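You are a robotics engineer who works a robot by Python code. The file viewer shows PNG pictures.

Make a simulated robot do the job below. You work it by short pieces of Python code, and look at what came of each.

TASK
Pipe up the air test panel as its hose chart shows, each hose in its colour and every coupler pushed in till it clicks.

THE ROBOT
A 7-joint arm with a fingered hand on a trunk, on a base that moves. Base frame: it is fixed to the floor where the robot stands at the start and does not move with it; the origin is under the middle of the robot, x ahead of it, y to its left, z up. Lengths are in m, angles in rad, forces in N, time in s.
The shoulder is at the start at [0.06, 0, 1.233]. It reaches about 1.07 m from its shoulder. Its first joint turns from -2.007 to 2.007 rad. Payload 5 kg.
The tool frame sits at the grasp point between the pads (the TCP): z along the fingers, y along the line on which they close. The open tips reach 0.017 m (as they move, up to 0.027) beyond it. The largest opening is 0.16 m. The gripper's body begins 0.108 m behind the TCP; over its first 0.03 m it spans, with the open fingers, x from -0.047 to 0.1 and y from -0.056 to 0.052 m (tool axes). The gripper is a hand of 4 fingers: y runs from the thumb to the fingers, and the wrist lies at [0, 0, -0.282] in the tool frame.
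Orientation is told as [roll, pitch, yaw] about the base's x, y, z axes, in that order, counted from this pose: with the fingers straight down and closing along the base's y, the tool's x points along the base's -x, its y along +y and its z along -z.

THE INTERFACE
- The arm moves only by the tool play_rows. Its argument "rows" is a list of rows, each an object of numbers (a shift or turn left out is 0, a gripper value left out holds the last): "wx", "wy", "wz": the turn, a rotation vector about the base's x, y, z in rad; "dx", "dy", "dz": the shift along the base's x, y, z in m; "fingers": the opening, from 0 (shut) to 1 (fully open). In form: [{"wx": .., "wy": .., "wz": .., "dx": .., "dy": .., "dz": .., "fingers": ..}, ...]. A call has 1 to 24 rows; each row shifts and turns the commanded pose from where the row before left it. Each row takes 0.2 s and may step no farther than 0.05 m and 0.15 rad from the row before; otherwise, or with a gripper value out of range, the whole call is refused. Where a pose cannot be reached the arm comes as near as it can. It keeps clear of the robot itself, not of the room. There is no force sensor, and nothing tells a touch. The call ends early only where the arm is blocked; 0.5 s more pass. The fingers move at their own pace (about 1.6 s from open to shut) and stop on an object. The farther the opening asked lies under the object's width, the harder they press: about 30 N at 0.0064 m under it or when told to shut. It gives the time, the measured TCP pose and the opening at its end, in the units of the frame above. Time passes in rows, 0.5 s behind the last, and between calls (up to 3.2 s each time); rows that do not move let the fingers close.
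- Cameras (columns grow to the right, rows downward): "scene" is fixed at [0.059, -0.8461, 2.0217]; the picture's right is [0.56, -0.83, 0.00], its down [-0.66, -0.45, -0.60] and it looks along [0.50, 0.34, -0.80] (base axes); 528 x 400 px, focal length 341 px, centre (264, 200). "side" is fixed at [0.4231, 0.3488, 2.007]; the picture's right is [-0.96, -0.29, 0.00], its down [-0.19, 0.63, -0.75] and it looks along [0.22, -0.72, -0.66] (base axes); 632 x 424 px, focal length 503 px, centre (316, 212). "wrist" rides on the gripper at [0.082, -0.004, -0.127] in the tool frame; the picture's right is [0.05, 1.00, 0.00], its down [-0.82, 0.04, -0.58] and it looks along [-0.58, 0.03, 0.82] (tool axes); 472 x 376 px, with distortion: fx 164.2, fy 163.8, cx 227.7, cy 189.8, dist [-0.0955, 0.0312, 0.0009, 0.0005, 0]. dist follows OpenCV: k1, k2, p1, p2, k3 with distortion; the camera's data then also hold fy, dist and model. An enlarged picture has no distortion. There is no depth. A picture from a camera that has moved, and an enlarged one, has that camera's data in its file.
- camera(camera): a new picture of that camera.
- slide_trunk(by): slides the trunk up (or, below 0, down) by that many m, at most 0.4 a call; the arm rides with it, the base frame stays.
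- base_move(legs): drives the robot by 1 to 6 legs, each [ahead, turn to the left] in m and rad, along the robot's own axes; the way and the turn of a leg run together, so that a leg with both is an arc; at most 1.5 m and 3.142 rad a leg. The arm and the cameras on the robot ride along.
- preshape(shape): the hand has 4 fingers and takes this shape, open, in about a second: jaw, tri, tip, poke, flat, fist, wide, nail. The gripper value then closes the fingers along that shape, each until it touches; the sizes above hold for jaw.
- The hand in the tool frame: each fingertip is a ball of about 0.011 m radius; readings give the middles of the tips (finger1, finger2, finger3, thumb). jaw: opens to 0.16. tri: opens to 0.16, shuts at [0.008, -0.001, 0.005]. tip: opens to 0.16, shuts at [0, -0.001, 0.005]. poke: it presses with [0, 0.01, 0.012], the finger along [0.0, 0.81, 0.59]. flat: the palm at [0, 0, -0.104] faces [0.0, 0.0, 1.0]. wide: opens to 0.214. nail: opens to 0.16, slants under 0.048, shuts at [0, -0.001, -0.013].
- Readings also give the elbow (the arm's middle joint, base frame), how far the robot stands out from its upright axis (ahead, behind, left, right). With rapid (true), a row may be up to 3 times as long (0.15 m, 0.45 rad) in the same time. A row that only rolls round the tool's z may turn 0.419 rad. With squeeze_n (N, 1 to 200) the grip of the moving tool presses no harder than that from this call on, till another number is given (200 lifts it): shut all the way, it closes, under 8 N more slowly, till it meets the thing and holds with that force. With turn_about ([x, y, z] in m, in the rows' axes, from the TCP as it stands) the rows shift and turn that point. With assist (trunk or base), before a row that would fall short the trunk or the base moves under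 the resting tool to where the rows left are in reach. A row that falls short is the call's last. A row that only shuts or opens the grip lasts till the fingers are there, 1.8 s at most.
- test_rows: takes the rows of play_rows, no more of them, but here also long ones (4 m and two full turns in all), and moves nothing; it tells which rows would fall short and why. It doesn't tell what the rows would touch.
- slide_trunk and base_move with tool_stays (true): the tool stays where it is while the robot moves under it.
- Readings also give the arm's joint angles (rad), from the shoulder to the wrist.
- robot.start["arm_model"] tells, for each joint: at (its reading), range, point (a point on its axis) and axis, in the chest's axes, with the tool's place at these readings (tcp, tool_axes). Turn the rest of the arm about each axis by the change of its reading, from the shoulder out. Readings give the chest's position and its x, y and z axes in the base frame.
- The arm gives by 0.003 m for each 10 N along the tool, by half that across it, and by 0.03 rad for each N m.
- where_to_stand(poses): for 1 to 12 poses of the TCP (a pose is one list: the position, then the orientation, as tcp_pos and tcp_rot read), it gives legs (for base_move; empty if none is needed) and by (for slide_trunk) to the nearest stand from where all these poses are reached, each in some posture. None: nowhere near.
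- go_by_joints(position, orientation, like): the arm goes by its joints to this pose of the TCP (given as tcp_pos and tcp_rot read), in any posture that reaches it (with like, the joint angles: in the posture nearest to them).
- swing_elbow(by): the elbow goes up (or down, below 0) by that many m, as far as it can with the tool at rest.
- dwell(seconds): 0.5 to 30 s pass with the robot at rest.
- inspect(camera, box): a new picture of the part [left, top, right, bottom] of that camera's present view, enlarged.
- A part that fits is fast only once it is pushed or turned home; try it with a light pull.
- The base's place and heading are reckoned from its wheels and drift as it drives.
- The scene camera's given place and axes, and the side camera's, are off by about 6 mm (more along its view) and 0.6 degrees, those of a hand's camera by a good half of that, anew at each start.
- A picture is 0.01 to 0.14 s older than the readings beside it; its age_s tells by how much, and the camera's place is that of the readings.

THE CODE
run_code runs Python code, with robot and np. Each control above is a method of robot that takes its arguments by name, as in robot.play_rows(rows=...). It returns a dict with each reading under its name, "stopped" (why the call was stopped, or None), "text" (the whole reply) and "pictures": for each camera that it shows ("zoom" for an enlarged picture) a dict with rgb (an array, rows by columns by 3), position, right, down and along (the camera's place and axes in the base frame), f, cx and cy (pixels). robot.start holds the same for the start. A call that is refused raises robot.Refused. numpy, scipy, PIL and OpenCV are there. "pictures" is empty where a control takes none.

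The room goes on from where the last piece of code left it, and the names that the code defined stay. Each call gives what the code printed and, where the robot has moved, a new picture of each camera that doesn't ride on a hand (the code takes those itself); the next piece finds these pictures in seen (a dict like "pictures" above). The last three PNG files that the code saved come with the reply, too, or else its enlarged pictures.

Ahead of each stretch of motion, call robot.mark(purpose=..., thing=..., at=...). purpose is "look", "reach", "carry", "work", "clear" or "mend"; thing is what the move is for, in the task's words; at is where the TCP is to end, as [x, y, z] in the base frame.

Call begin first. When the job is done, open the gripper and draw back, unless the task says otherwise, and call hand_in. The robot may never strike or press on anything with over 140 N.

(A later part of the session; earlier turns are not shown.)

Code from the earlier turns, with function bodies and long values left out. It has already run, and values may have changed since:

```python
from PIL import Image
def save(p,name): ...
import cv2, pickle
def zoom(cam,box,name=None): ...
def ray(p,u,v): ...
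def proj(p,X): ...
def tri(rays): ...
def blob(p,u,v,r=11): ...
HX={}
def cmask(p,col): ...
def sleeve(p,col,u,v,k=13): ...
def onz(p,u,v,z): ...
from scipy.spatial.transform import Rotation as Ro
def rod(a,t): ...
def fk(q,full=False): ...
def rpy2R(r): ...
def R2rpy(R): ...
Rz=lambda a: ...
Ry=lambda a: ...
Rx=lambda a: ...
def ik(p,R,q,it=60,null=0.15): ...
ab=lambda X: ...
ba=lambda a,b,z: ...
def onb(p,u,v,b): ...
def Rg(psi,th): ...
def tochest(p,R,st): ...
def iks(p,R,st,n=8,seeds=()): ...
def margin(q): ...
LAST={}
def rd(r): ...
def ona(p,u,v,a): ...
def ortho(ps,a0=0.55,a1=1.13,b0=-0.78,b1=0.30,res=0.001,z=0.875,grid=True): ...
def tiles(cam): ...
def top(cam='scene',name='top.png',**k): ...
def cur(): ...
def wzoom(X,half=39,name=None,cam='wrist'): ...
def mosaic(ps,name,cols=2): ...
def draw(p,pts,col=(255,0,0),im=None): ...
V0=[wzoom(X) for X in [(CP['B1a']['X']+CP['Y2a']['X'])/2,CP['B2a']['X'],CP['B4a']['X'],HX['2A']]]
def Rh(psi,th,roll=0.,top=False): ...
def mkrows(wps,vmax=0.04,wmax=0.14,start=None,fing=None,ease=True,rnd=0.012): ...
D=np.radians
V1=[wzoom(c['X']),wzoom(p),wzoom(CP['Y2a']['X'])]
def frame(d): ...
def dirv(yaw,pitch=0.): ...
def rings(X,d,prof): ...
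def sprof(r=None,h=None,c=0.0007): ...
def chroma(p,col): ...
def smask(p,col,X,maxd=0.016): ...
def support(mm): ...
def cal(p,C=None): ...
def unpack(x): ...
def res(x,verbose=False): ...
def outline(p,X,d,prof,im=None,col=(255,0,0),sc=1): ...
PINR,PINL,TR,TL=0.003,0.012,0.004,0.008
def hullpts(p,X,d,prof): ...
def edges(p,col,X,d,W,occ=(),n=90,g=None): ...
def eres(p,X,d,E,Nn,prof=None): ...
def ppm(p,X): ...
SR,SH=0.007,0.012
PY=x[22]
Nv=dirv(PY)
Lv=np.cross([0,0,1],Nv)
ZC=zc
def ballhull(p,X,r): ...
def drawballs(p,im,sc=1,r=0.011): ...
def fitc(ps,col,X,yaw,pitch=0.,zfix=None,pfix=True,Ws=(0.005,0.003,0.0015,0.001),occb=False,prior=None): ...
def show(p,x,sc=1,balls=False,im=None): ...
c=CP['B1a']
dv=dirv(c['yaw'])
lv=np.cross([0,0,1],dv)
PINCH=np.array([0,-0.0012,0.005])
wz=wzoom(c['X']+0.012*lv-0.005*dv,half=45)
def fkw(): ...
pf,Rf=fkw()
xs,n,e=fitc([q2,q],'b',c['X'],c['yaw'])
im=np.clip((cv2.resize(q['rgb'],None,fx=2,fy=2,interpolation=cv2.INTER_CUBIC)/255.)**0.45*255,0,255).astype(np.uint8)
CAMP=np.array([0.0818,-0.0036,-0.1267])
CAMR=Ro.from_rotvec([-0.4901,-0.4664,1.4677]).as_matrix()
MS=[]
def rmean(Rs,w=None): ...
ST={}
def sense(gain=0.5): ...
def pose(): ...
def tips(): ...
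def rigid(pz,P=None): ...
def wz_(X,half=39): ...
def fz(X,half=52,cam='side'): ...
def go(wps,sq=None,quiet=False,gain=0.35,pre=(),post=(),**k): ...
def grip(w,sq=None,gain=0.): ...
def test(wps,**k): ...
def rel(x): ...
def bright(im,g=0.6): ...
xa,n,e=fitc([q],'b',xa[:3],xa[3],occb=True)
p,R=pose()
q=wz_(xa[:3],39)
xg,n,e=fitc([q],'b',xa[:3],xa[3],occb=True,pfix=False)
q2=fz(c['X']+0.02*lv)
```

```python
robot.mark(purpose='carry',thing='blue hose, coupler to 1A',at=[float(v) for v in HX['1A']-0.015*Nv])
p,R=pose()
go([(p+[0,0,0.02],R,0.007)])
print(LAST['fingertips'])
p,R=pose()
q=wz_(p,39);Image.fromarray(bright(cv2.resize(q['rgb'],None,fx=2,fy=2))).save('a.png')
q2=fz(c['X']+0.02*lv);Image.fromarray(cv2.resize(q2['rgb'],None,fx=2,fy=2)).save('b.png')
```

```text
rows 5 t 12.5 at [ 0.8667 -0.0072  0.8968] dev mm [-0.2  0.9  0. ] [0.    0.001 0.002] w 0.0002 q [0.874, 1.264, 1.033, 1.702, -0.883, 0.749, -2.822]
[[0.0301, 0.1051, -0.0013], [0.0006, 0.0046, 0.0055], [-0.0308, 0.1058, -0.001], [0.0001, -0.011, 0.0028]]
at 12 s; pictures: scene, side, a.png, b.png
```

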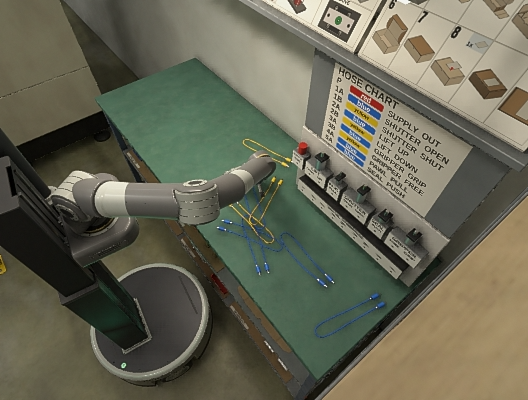

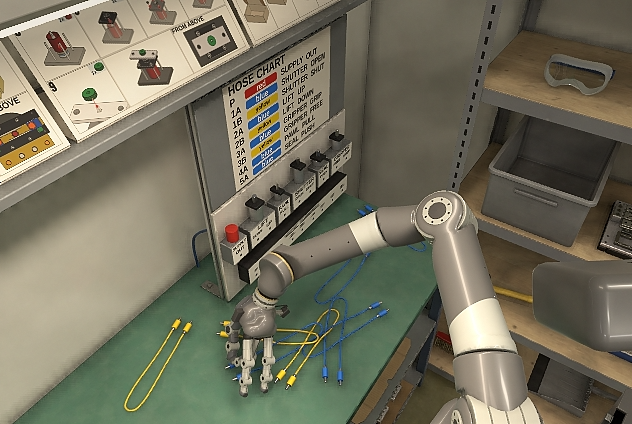

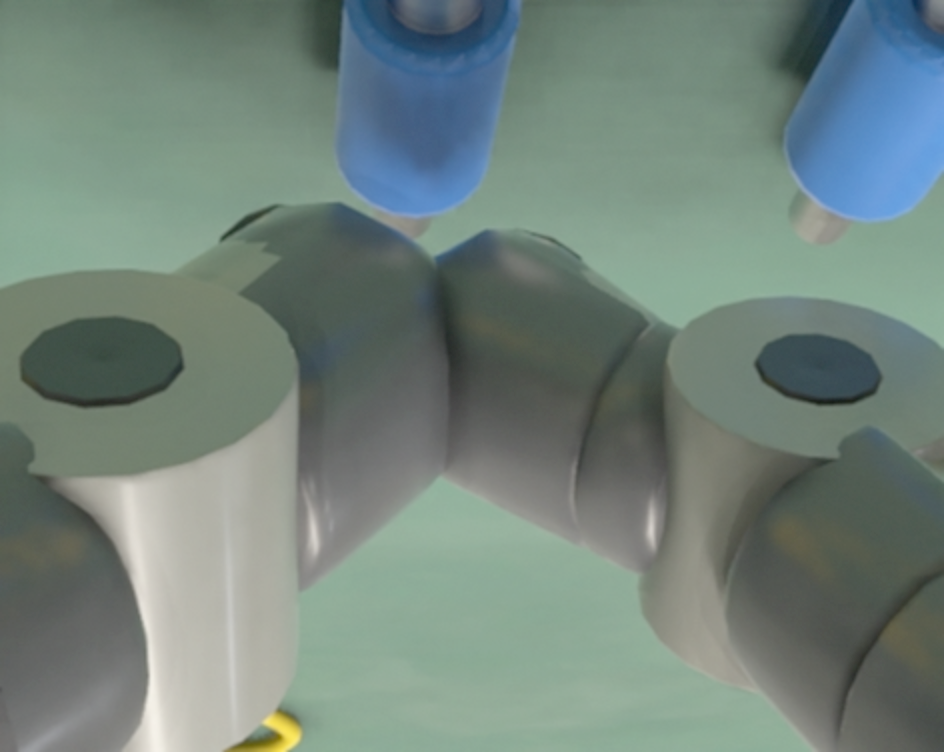

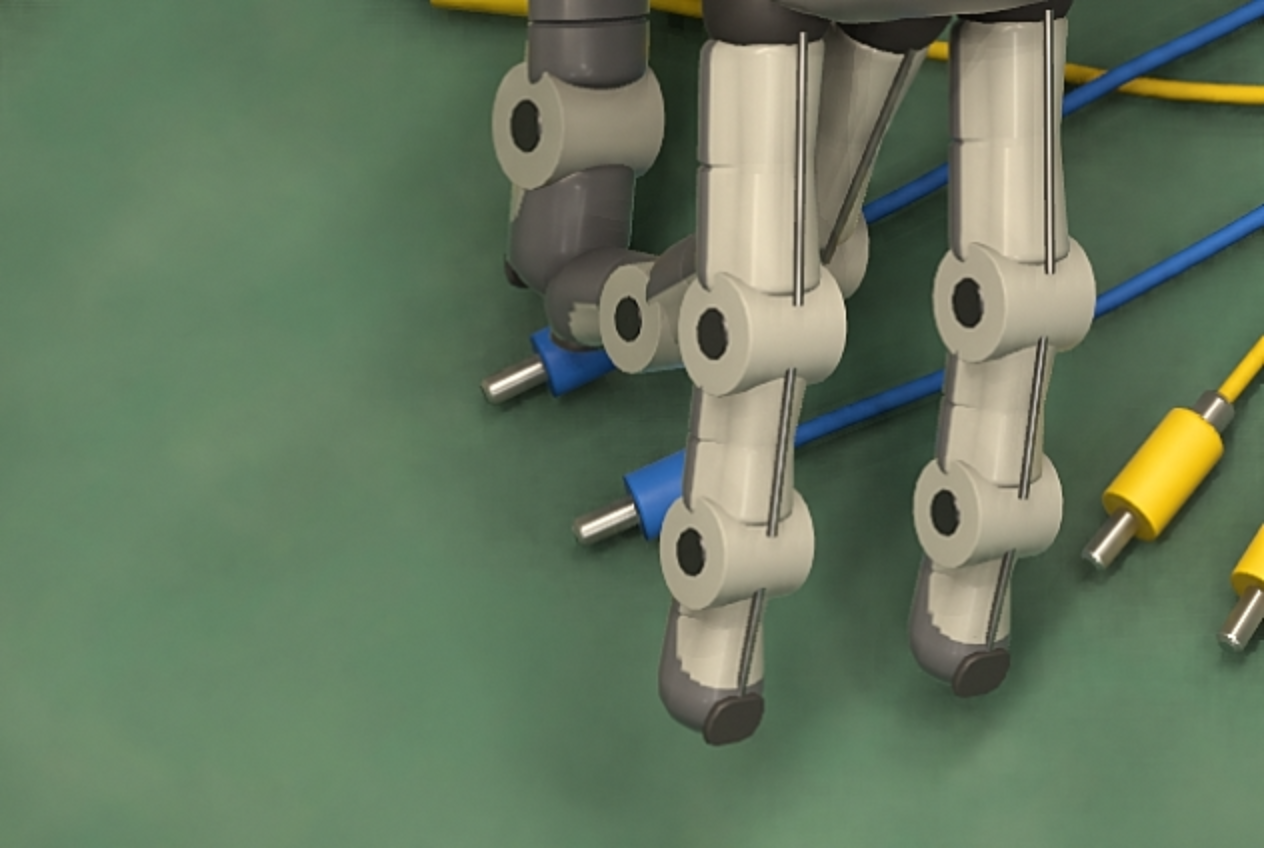

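```python
robot.mark(purpose='mend',thing='blue hose for 1A, grip anew with the nail pinch',at=[float(v) for v in c['X']])
p,R=pose()
go([(p+[0,0,0.03]-0.015*dv,R,0.015)],fing=0.03)
rd(robot.preshape(shape='nail'));print(LAST['fingertips'],LAST['width'])
grip(0.024,sq=5,gain=0.3)
p,R=pose()
q=wz_(p-0.008*R[:,2],55);Image.fromarray(bright(drawballs(q,cv2.resize(q['rgb'],None,fx=2,fy=2,interpolation=cv2.INTER_CUBIC),2))).save('a.png')
q2=fz(p+0.02*lv);Image.fromarray(bright(cv2.resize(q2['rgb'],None,fx=2,fy=2,interpolation=cv2.INTER_CUBIC),0.75)).save('b.png')
```

```text
rows 3 t 13.6 at [ 0.8611 -0.0201  0.9274] dev mm [0.6 2.7 1.7] [-0.     0.002  0.001] w 0.03 q [0.92, 1.216, 1.072, 1.723, -0.866, 0.799, -2.848]
[[0.0304, 0.1153, -0.0067], [0.0006, 0.0895, 0.007], [-0.0295, 0.1248, -0.015], [-0.0003, -0.0901, 0.0051]] 0.1602
t 17.8 w 0.0239 [[0.0294, 0.1182, -0.0091], [-0.0001, 0.0211, -0.0126], [-0.0295, 0.1248, -0.015], [-0.0001, -0.0252, -0.0148]] dev [0.5 1.9 0.9]
at 18 s; pictures: scene, side, a.png, b.png
```

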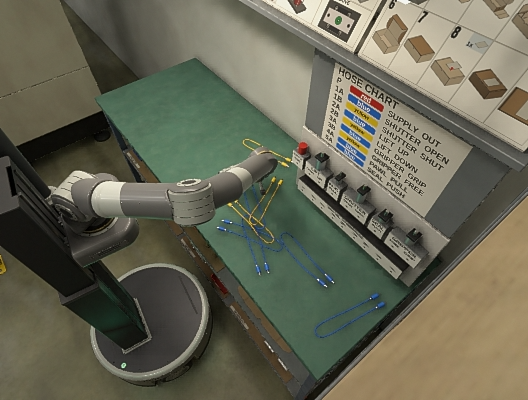

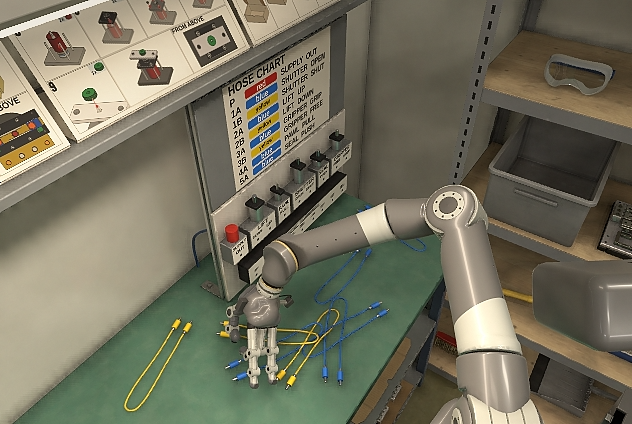

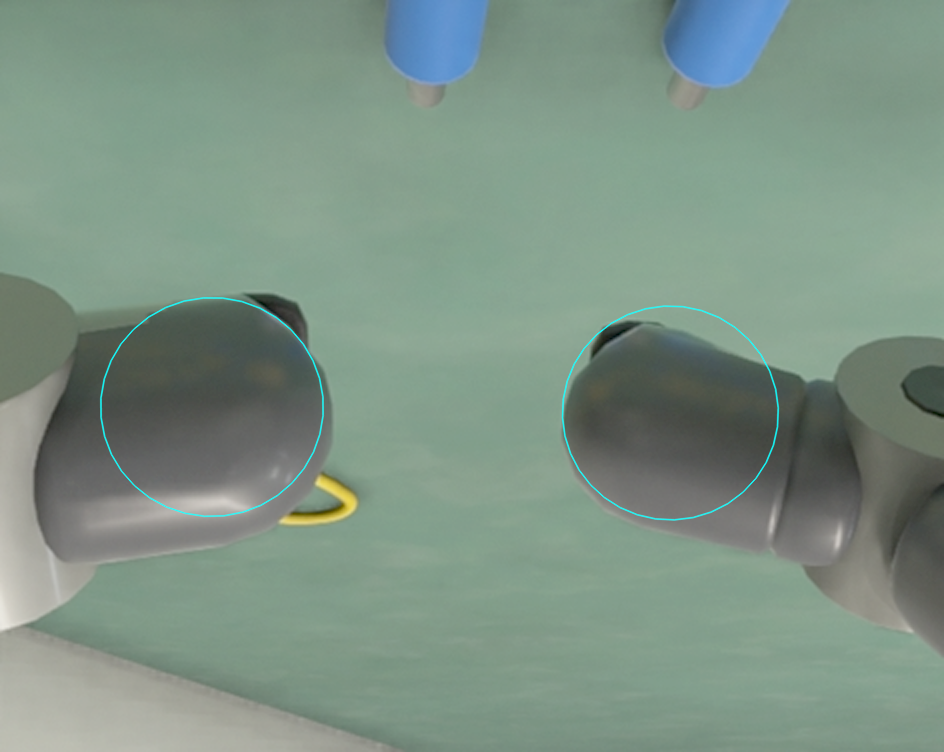

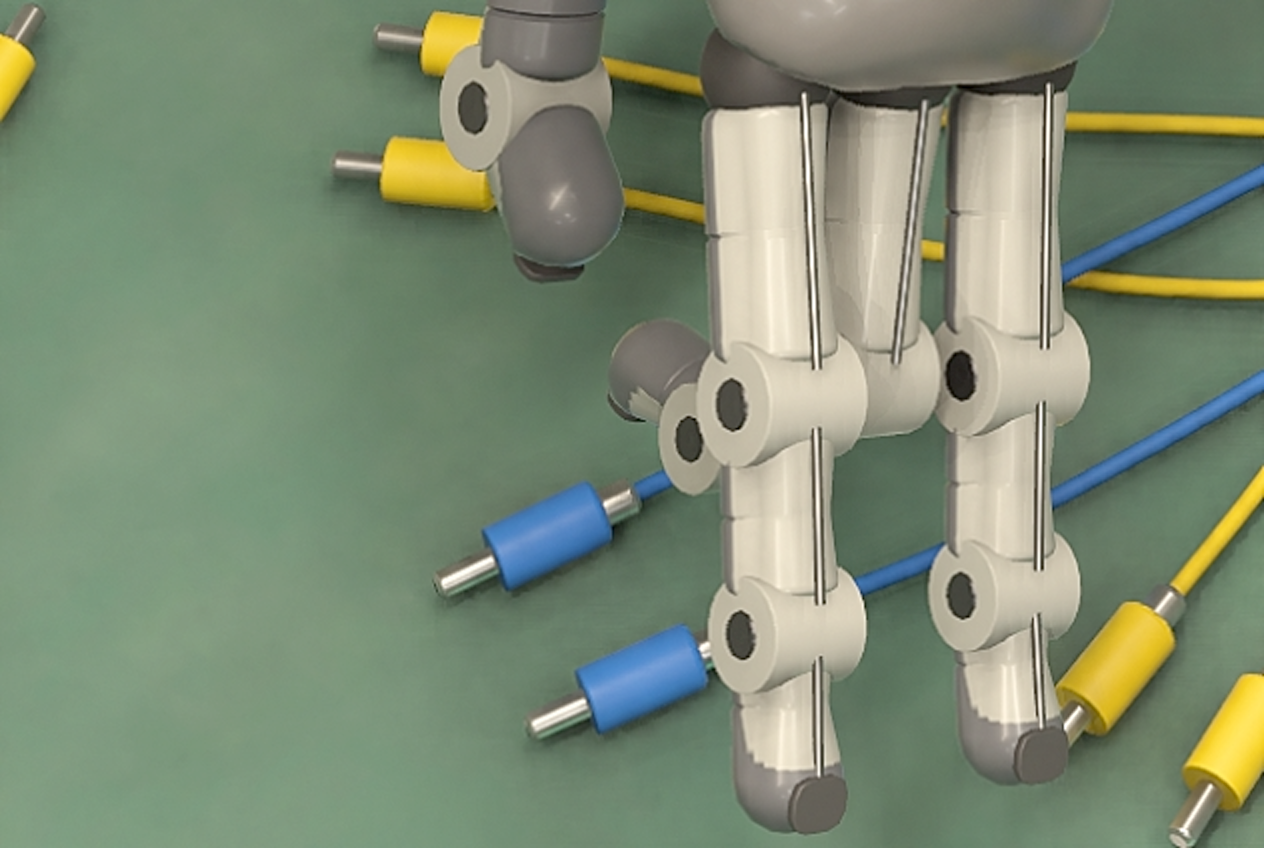

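```python
Xc=ba(0.80,-0.40,0.865)
pa=fz(Xc,half=60,cam='side');pb=fz(Xc,half=60,cam='scene')
Xc2=ba(1.0,0.15,0.865);pc=fz(Xc2,half=52,cam='side');pd_=fz(Xc2,half=44,cam='scene')
def zmatch(pa,pb,col,a0,a1,b0,b1):
    out=[]
    for z in np.arange(0.856,0.875,0.0005):
        A=np.arange(a0,a1,0.0005);B=np.arange(b0,b1,0.0005);X=A[:,None,None]*Nv+B[None,:,None]*Lv+np.array([0,0,z]);g=[]
        for p in(pa,pb):
            uv=proj(p,X).astype(np.float32)-.5;g.append(np.clip(cv2.remap(chroma(p,col).astype(np.float32),uv[...,0],uv[...,1],1),0.05,1)-0.05)
        out.append((z,(g[0]*g[1]).sum()/np.sqrt((g[0]**2).sum()*(g[1]**2).sum())))
    return max(out,key=lambda t:t[1])
print('B4 loop',zmatch(pa,pb,'b',0.775,0.84,-0.36,-0.285),'B4 sleeves',zmatch(pa,pb,'b',0.77,0.83,-0.555,-0.52))
print('Y1 loop',zmatch(pc,pd_,'y',0.97,1.05,0.16,0.25))
p,R=pose();T=tips()
a1=wz_(T[3]+0.008*R[:,1]*-1,39);a2=wz_(T[1]+0.012*R[:,1],39);a3=fz((T[1]+T[3])/2,half=30)
mosaic([bright(a1['rgb'],.5),bright(a2['rgb'],.5),bright(a3['rgb'],.7)],'a.png')
print(ab(T[0]),ab(T[1]),ab(T[2]),ab(T[3]))
```

```text
B4 loop (np.float64(0.8654999999999989), np.float32(0.98354137)) B4 sleeves (np.float64(0.8719999999999982), np.float32(0.64817137))
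Y1 loop (np.float64(0.864999999999999), np.float32(0.96003914))
[ 0.7407 -0.0013  0.9218] [ 0.8394 -0.0177  0.9387] [0.7531 0.0437 0.9587] [ 0.8817 -0.0367  0.9396]
at 18 s; pictures: a.png
```

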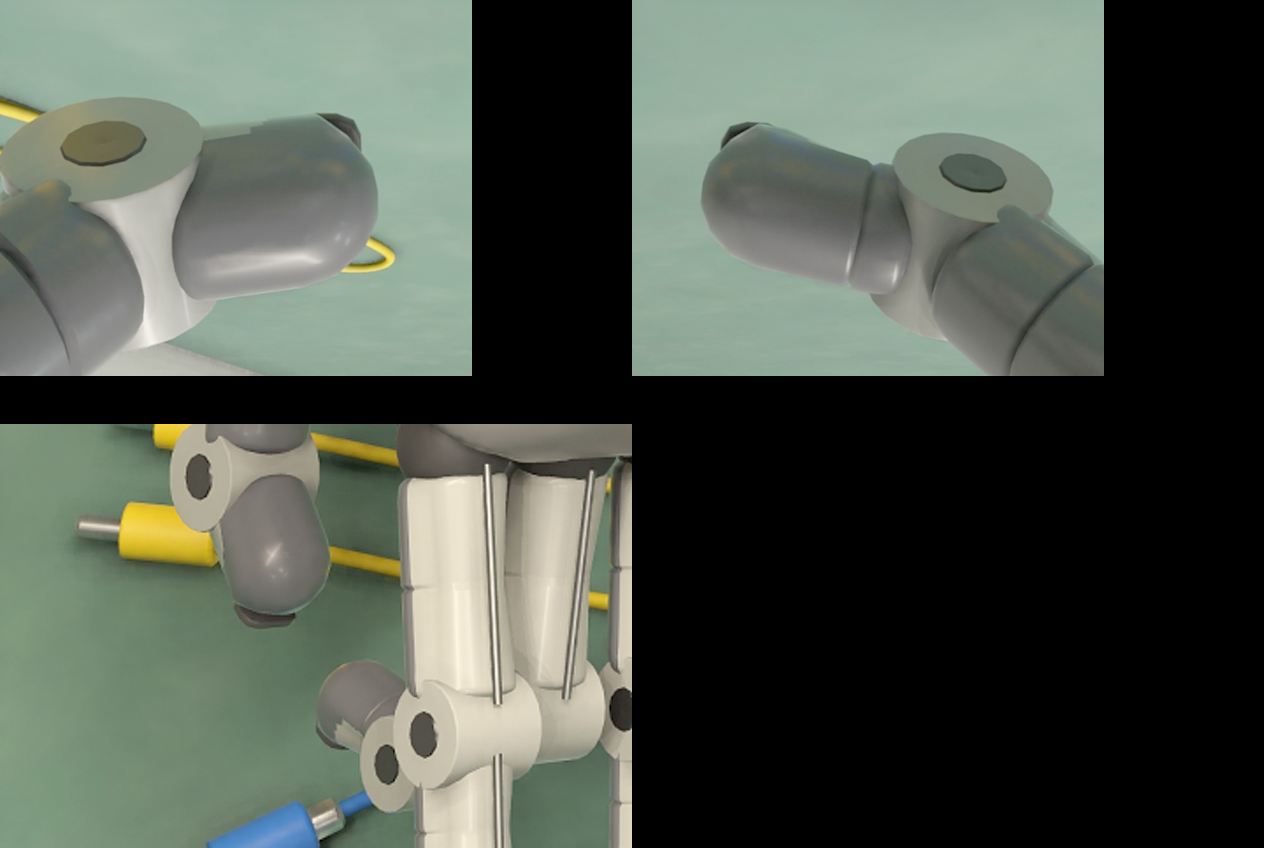

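```python
PINCH=np.array([0,-0.002,-0.0137])
q=wz_(xa[:3],39);xa,n,e=fitc([q],'b',xa[:3]+0.003*-lv,xa[3]);print(ab(xa[:3]),np.degrees(xa[3]-PY),n,e)
dv=dirv(xa[3]);lv=np.cross([0,0,1],dv)
Rt=Rh(xa[3],D(27),D(5))
A=xa[:3]-0.030*dv;A[2]=xa[2]+0.0085
go([(A-Rt@PINCH+[0,0,0.015],Rt,0.02),(A-Rt@PINCH,Rt,0.006)],gain=0.0)
print(LAST['fingertips'])
q=wz_(xa[:3],60);x1,n,e=fitc([q],'b',xa[:3],xa[3],occb=True);print(ab(x1[:3]),rel(x1),n,e)
Image.fromarray(bright(show(q,x1,2,True),.5)).save('a.png')
q2=fz(xa[:3]+0.04*lv-0.02*dv);Image.fromarray(bright(cv2.resize(q2['rgb'],None,fx=2,fy=2,interpolation=cv2.INTER_CUBIC),0.75)).save('b.png')
```

```text
[ 0.8715 -0.005   0.868 ] 64.8249082090176 76 0.3922572690471213
rows 7 t 19.6 at [ 0.8586 -0.0252  0.8645] dev mm [ 0.1 -0.1 -0.7] [ 0.001 -0.006  0.001] w 0.0243 q [0.817, 1.26, 0.951, 1.649, -0.899, 0.794, -2.777]
[[0.0294, 0.1216, -0.0117], [-0.0004, 0.0228, -0.0122], [-0.0302, 0.124, -0.0142], [-0.0001, -0.0252, -0.0148]]
[ 0.8729 -0.0021  0.868 ] [33.2 -0.1 -8.5] 73 0.42888648015215836
at 20 s; pictures: scene, side, a.png, b.png
```

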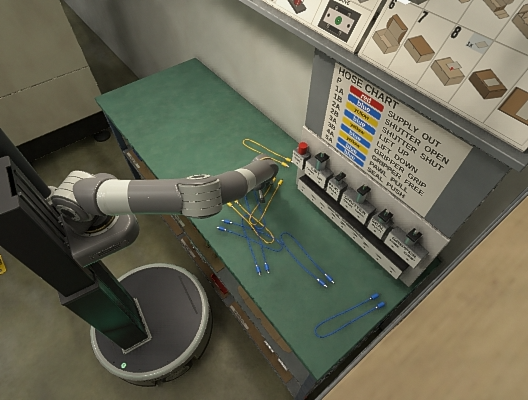

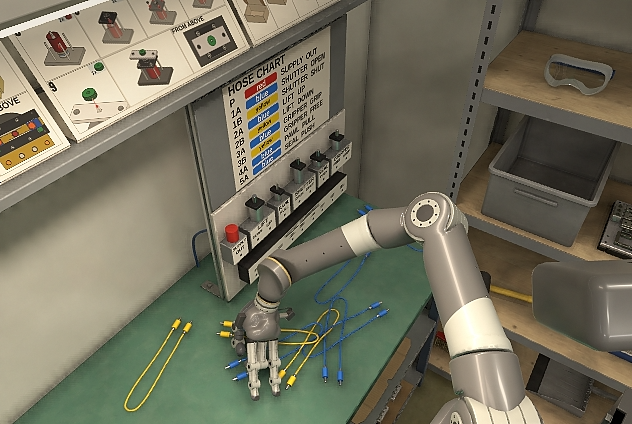

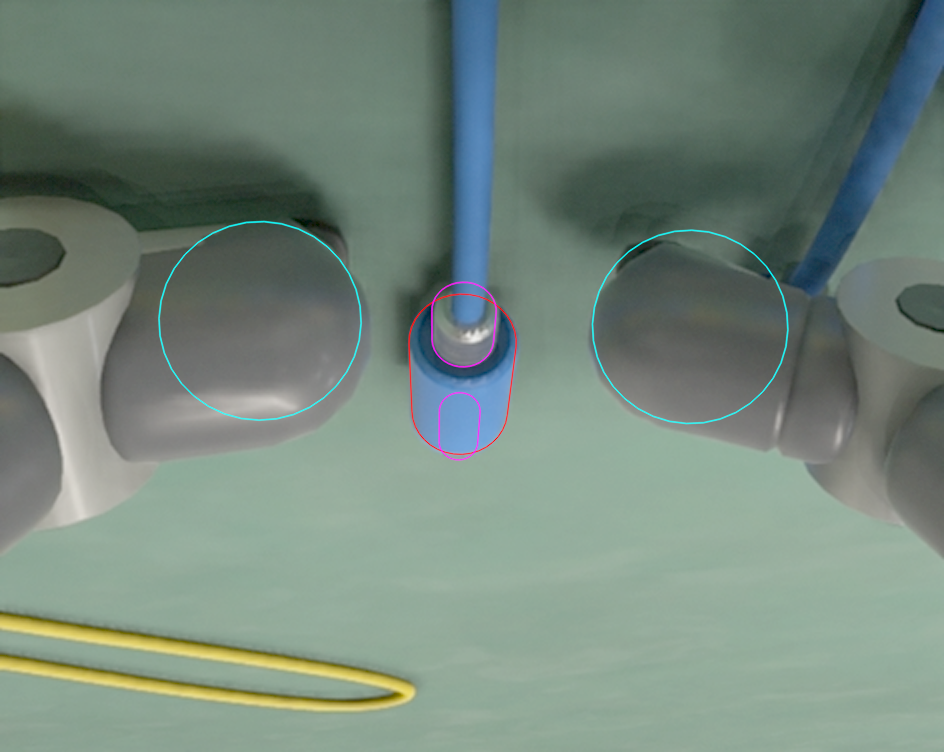

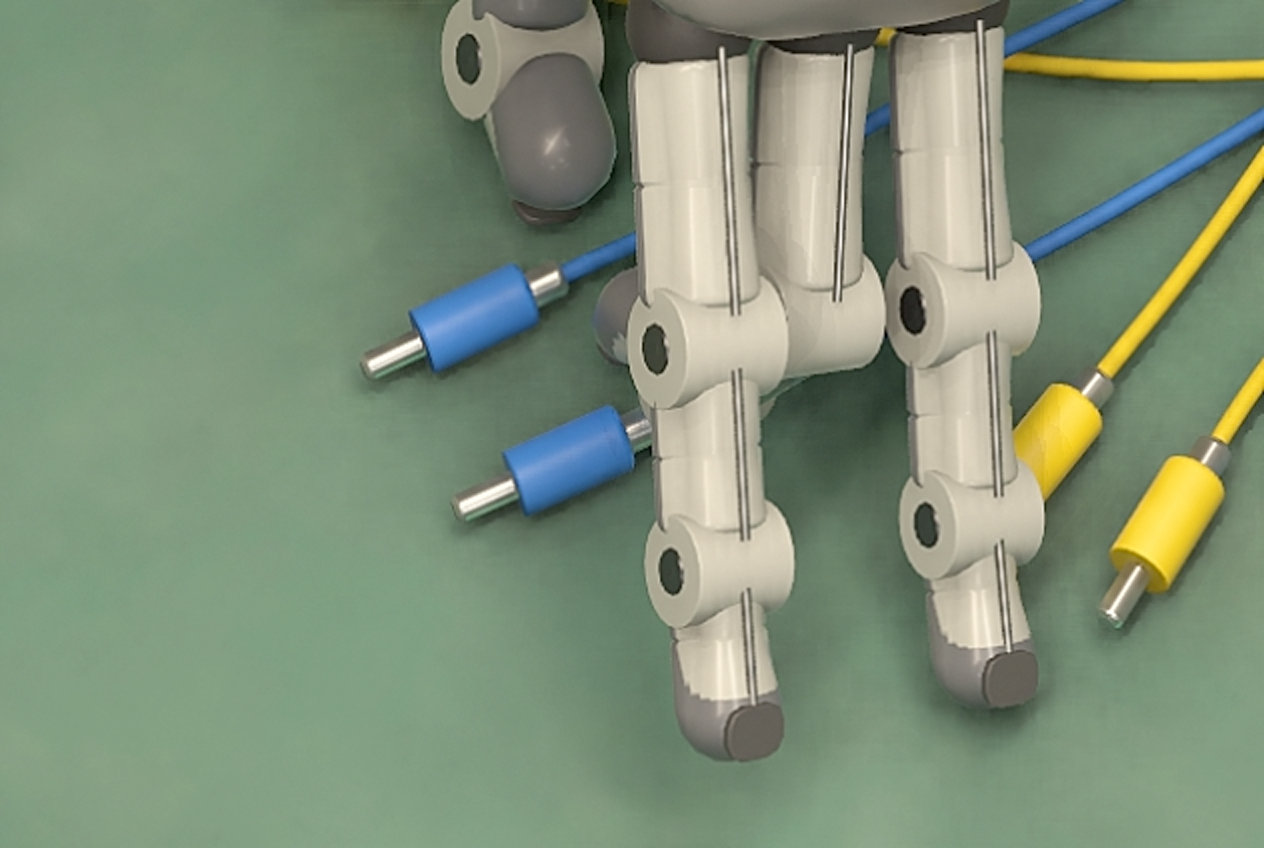

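```python
p,R=pose()
go([(p+0.026*dv,R,0.008),(p+0.027*dv+[0,0,-0.0035],R,0.003)],gain=0.0)
print(LAST['fingertips'])
q=wz_(x1[:3],60);x2,n,e=fitc([q],'b',x1[:3],x1[3],occb=True);print(ab(x2[:3]),rel(x2),n,e)
Image.fromarray(bright(show(q,x2,2,True),.5)).save('a.png')
q2=fz(xa[:3]+0.04*lv-0.0*dv);Image.fromarray(bright(cv2.resize(q2['rgb'],None,fx=2,fy=2,interpolation=cv2.INTER_CUBIC),0.75)).save('b.png')
```

```text
rows 6 t 21.2 at [ 0.8701 -0.0007  0.861 ] dev mm [ 0.3 -0.4  3.5] [ 0.005 -0.002  0.001] w 0.025 q [0.759, 1.267, 0.949, 1.623, -0.895, 0.789, -2.74]
[[0.0294, 0.1216, -0.0117], [0.0001, 0.0222, -0.0129], [-0.0302, 0.124, -0.0142], [-0.0001, -0.0252, -0.0148]]
[ 0.8725 -0.0023  0.8645] [ 5.9  0.3 -8.5] 72 0.49614385180709064
at 21 s; pictures: scene, side, a.png, b.png
```

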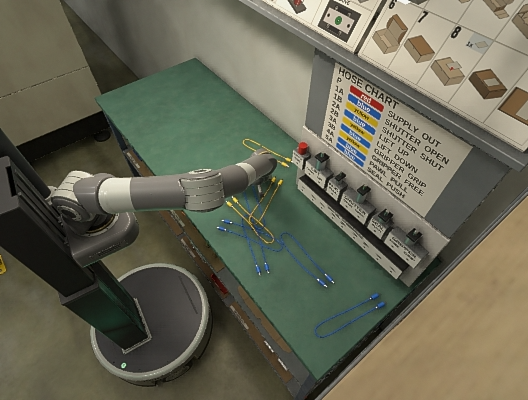

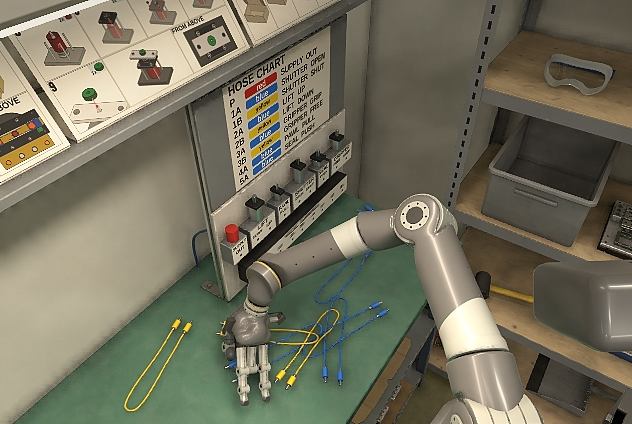

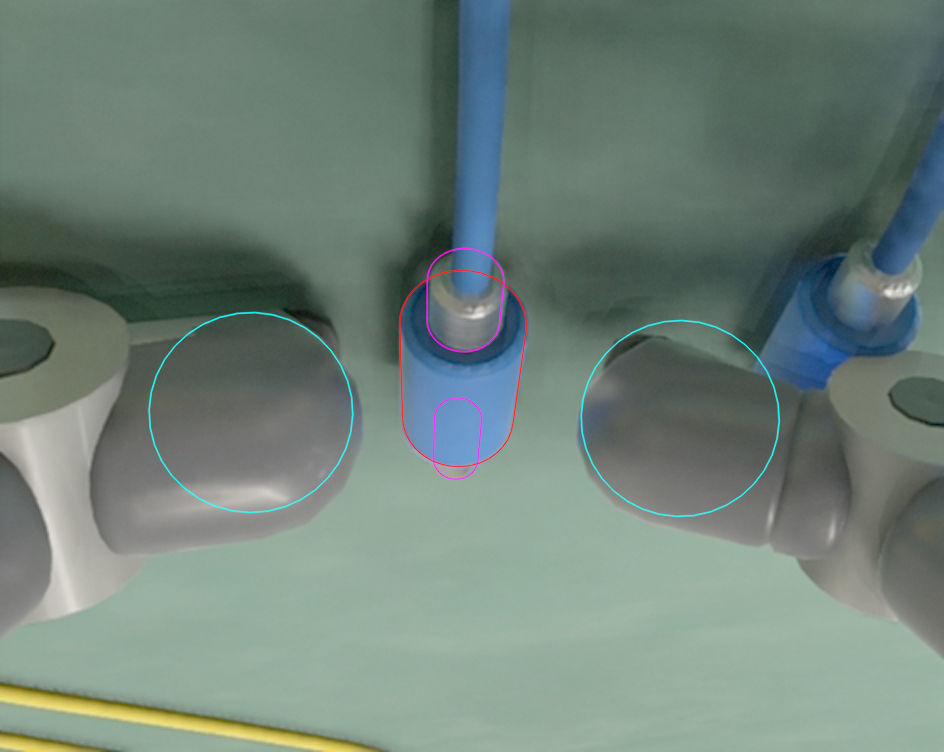

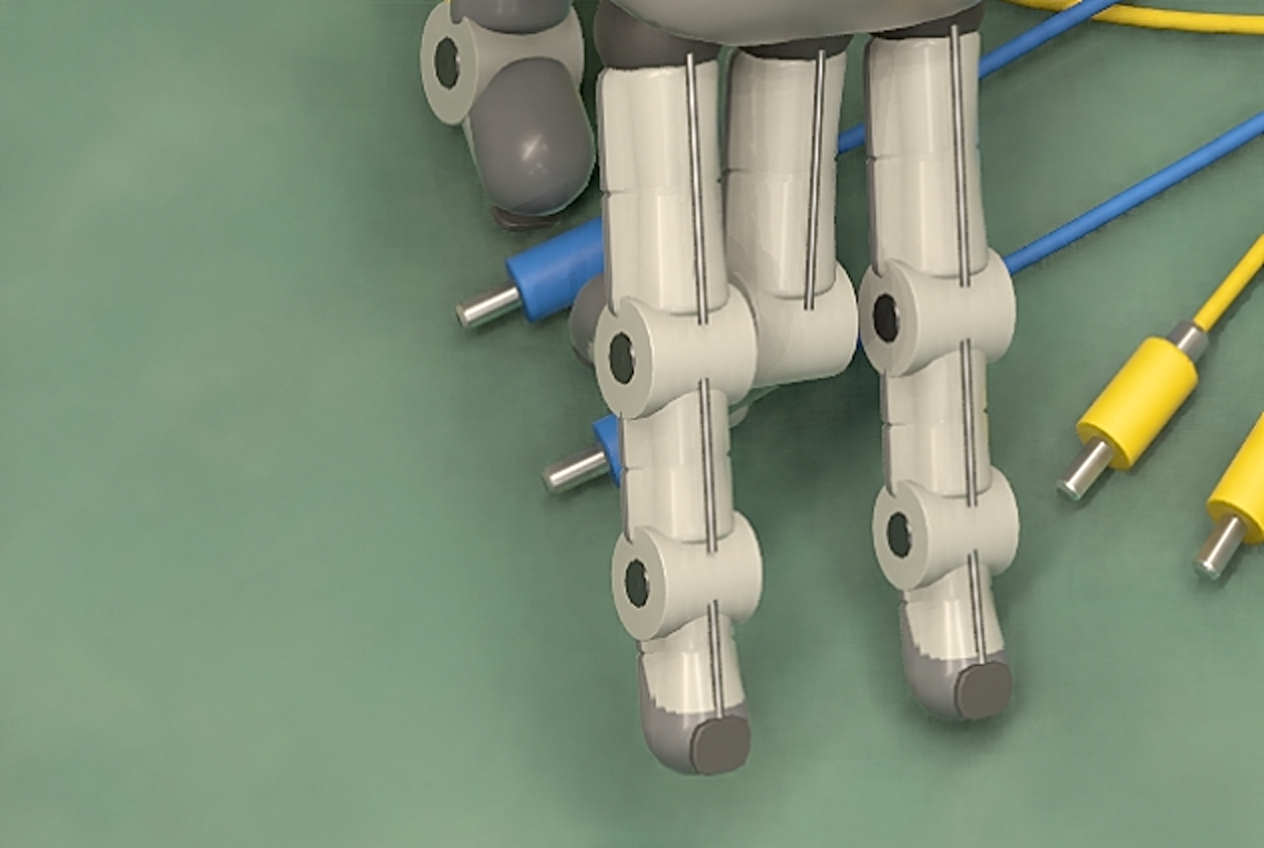

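```python
grip(0.0,sq=5)
print(LAST['tcp_pos'])
def lookgrip(x0,col,name='a.png',half=39,side=True,pfix=False):
    q=wz_(x0[:3],half);x,n,e=fitc([q],col,x0[:3],x0[3],x0[4],occb=True,pfix=pfix)
    print('coupler',ab(x[:3]),'yaw',round(np.degrees(x[3]-PY),1),'pitch',round(np.degrees(x[4]),1),'rel',rel(x),n,round(e,2))
    ims=[bright(show(q,x,1,False),.5),bright(q['rgb'],.5)]
    if side:
        for cam,h in(('side',36),('scene',36)):
            q2=fz(x[:3],h,cam);ims.append(bright(show(q2,x),.75))
    mosaic(ims,name);return x
x3=lookgrip(x2,'b')
```

```text
t 22.9 w 0.0064 [[0.0305, 0.1159, -0.0069], [0.0004, 0.0133, -0.0121], [-0.0314, 0.113, -0.0051], [0.0001, -0.0165, -0.0143]] dev [-1.6 -0.6  4.5]
[0.8303, -0.2574, 0.8654]
coupler [ 0.8704 -0.0027  0.8645] yaw 65.3 pitch -0.4 rel [ 4.6  1.9 -8.4] 33 0.71
at 23 s; pictures: scene, side, a.png
```

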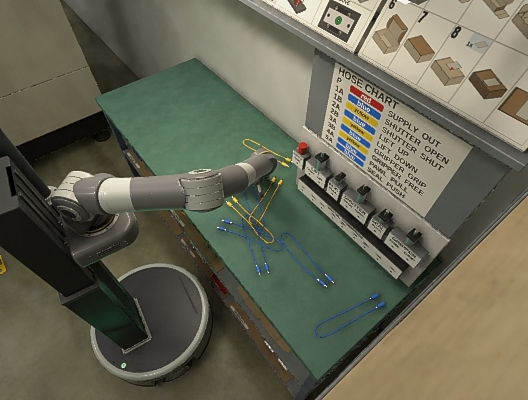

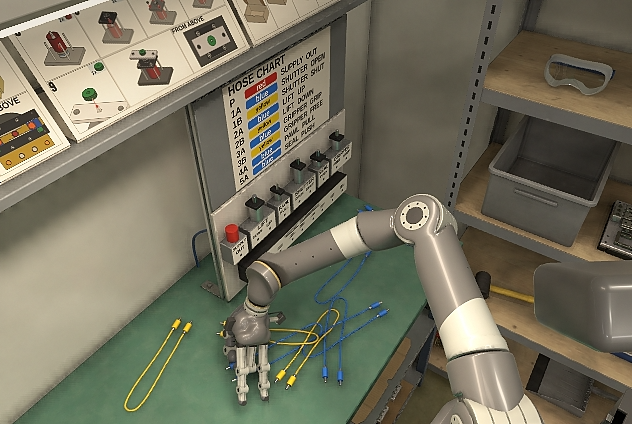

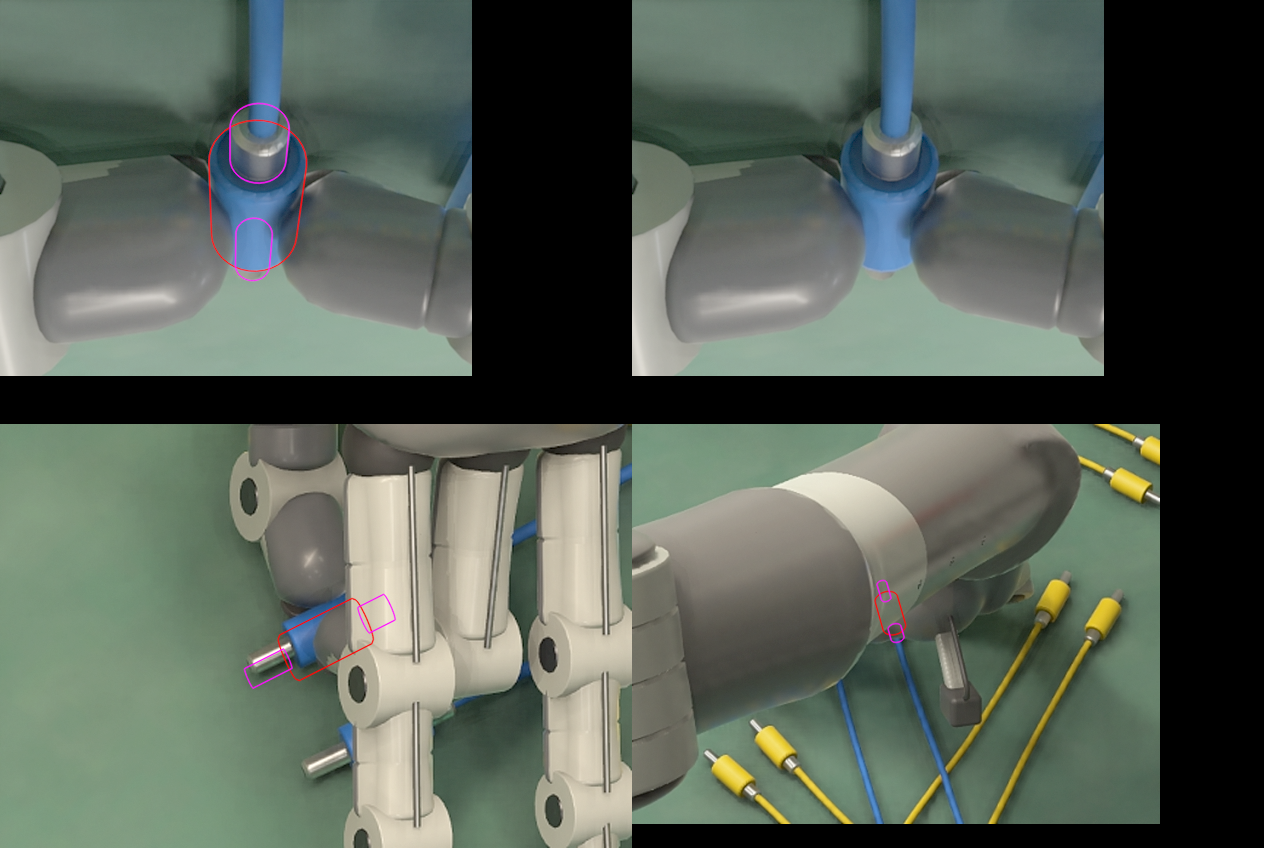

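```python
robot.mark(purpose='carry',thing='blue hose, coupler to 1A',at=[float(v) for v in HX['1A']-0.015*Nv])
p,R=pose()
go([(p+[0,0,0.024],R,0.008)])
print(LAST['fingertips'])
x0=x3.copy();x0[:3]+=pose()[0]-p
x4=lookgrip(x0,'b')
```

```text
rows 5 t 24.2 at [ 0.8699 -0.0009  0.8851] dev mm [-0.7 -0.3  0.3] [ 0.001 -0.006  0.001] w 0.006 q [0.773, 1.227, 0.97, 1.648, -0.885, 0.803, -2.733]
[[0.0307, 0.1113, -0.0046], [0.0004, 0.0133, -0.0121], [-0.0301, 0.1079, -0.0016], [0.0001, -0.0165, -0.0143]]
coupler [ 0.8714 -0.0004  0.887 ] yaw 64.6 pitch 2.3 rel [  6.9   1.9 -10.4] 34 0.27
at 24 s; pictures: scene, side, a.png
```

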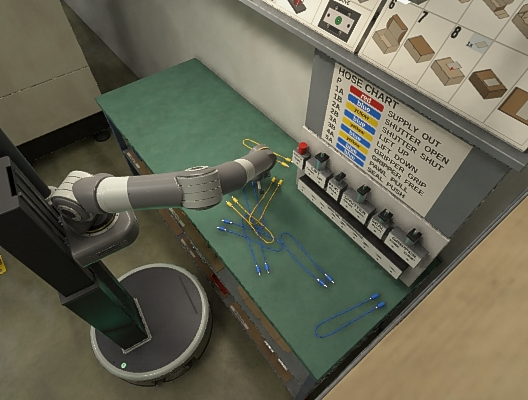

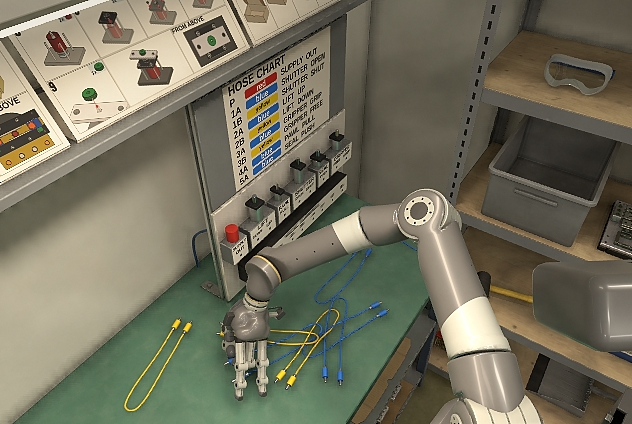

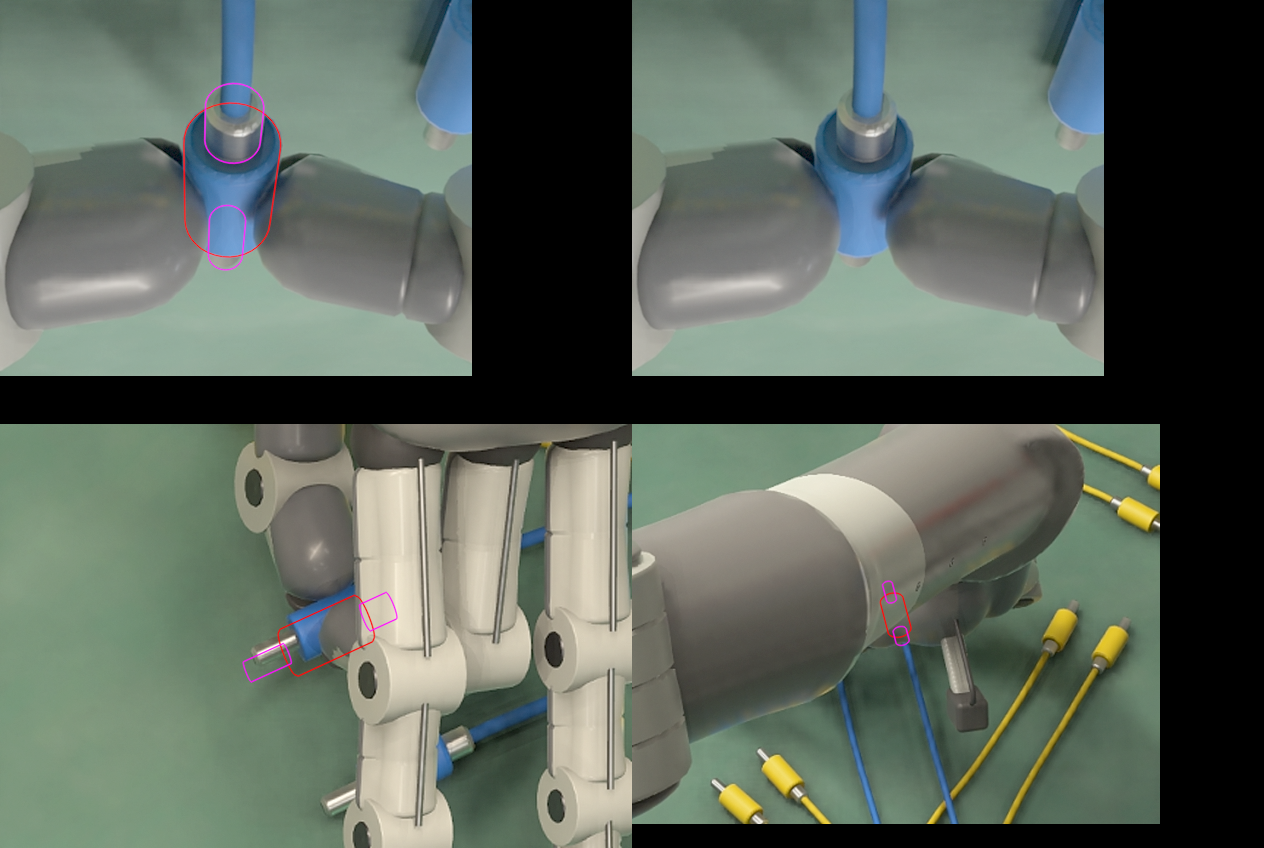

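```python
p,R=pose()
hs=fz(p-0.06*R[:,2]+0.03*R[:,1],half=66);im=cv2.resize(hs['rgb'],None,fx=2,fy=2,interpolation=cv2.INTER_CUBIC)
Image.fromarray(bright(im,.75)).save('b.png')
```

```text
at 24 s; pictures: b.png
```

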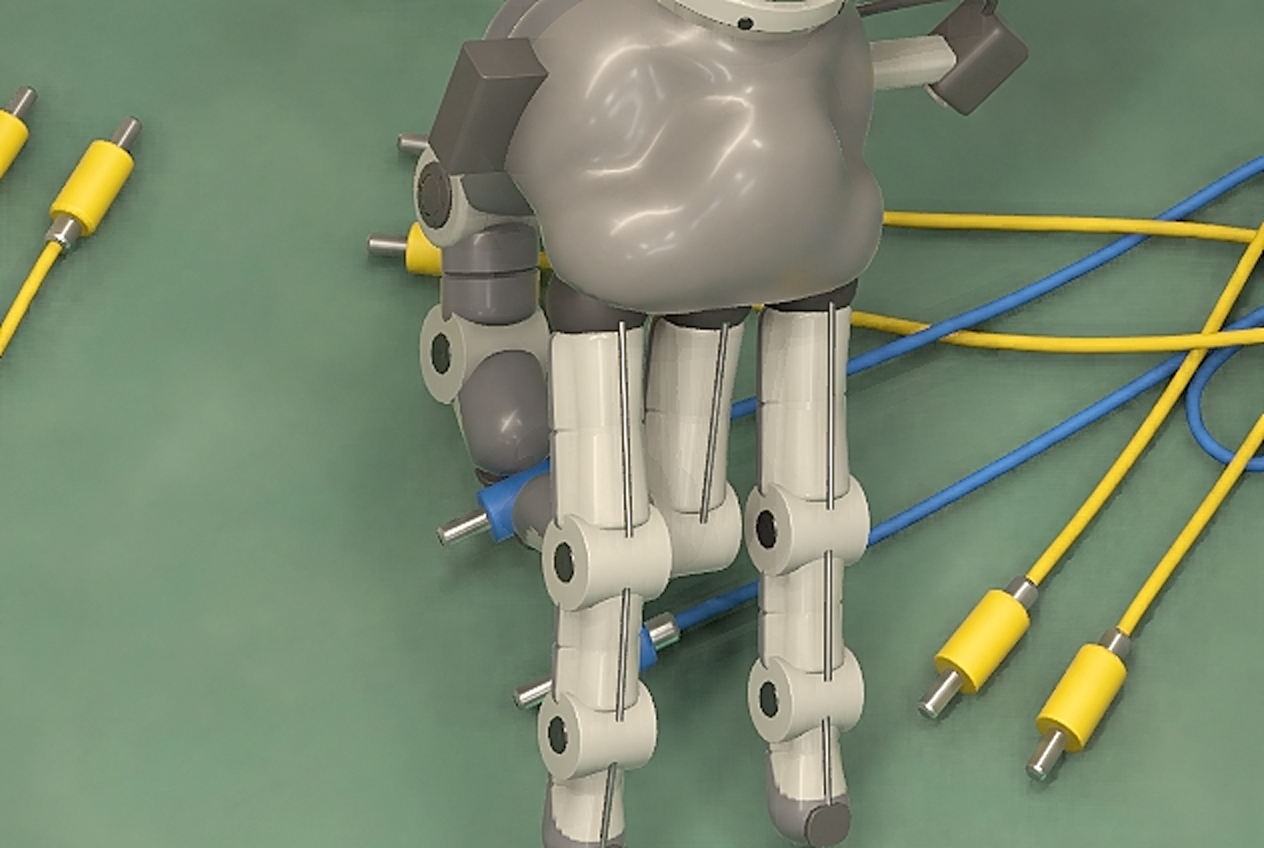

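```python
def ontool(ph,u,v,x):
    p,R=pose();o,d=ray(ph,u,v);o=R.T@(o-p);d=R.T@d;return o+d*(x-o[0])/d[0]
pf=p+np.array([0,0,0.0015])
for nm,uv,x in [('front pip',(564,562),-0.0425),('front dip',(557,735),-0.042),('rear pip',(767,526),0.0178),('rear dip',(768,698),0.018),('front mcp',(590,300),-0.030),('thumb dip',(441,353),-0.013),('thumb pip',(433,195),-0.015),('box a',(464,41),-0.05),('box b',(480,78),-0.05),('box c',(443,172),-0.05),('box d',(428,140),-0.05),('cam',(975,55),0.09)]:
    print(nm,ontool(hs,uv[0]/2,uv[1]/2,x))
def bodypts(tipF=None):
    t=np.array(LAST['fingertips'])
    return t
print(LAST['fingertips'])
```

```text
front pip [-0.0425  0.0734 -0.0626]
front dip [-0.042   0.0944 -0.0269]
rear pip [ 0.0178  0.069  -0.0601]
rear dip [ 0.018   0.0936 -0.0263]
front mcp [-0.03    0.0303 -0.1052]
thumb dip [-0.013  -0.0431 -0.0203]
thumb pip [-0.015  -0.0683 -0.0529]
box a [-0.05   -0.0292 -0.1392]
box b [-0.05   -0.0174 -0.1372]
box c [-0.05   -0.0185 -0.1064]
box d [-0.05   -0.0293 -0.1075]
cam [ 0.09   -0.0064 -0.1421]
[[0.0307, 0.1113, -0.0046], [0.0004, 0.0133, -0.0121], [-0.0301, 0.1079, -0.0016], [0.0001, -0.0165, -0.0143]]
at 24 s; pictures: none, as the robot has not moved
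```

```python
G={}
def setgrip(x,P=None):
    p,R=P or pose();G['c']=R.T@(x[:3]-p);G['d']=R.T@dirv(x[3],x[4])
def held():
    p,R=pose();d=R@G['d'];return np.r_[p+R@G['c'],np.arctan2(d[1],d[0]),np.arcsin(d[2])]
def Rfor(dw,roll):
    """hand axes that lay the held coupler along dw with the closing line rolled by roll"""
    d=G['d']/np.linalg.norm(G['d']);y=np.array([0,1.,0]);y=y-d*(y@d);y/=np.linalg.norm(y);A=np.c_[d,y,np.cross(d,y)]
    dw,e1,e2=frame(dw);yw=np.cos(roll)*e1+np.sin(roll)*e2;return np.c_[dw,yw,np.cross(dw,yw)]@A.T
def posefor(X,dw,roll):
    R=Rfor(dw,roll);return X-R@G['c'],R
p,R=pose();d,e1,e2=frame(dirv(x2[3]))
xg=np.r_[p+R@PINCH+0.0055*d+0.0015*e1-0.0087*e2,x2[3],0];setgrip(xg);print(G)
TIP=SH+PINL
tgt=HX['1A']-(TIP+0.015)*Nv
w1=posefor(ba(0.865,-0.05,0.945),dirv(PY+D(55)),D(10));w2=posefor(ba(0.875,-0.21,0.965),dirv(PY+D(10)),D(28));w3=posefor(tgt-0.02*Nv,Nv,D(31));w4=posefor(tgt,Nv,D(31))
r=test([w1,w2,w3,w4],vmax=0.03)
if 'every row' in r['text']:
    go([w1,w2,w3,w4+(0.012,)],vmax=0.03)
    print(LAST['fingertips'])
    x5=lookgrip(held(),'b')
```

```text
{'c': array([-0.0009, -0.0013, -0.0034]), 'd': array([-0.8905, -0.0052,  0.455 ])}
14 rows: every row is in reach
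rows 15 t 27.6 at [ 0.9278 -0.2768  0.946 ] dev mm [-0.3  0.6  0.6] [-0.004 -0.002  0.004] w 0.0053 q [1.038, 1.285, 0.944, 1.257, -0.511, 0.942, -2.307]
[[0.0293, 0.1096, -0.003], [0.0004, 0.0133, -0.0121], [-0.0301, 0.1085, -0.0038], [0.0004, -0.0162, -0.0131]]
coupler [ 0.9278 -0.2788  0.947 ] yaw -2.9 pitch 5.9 rel [ 5.   6.4 -8.9] 33 0.26
at 28 s; pictures: scene, side, a.png
```

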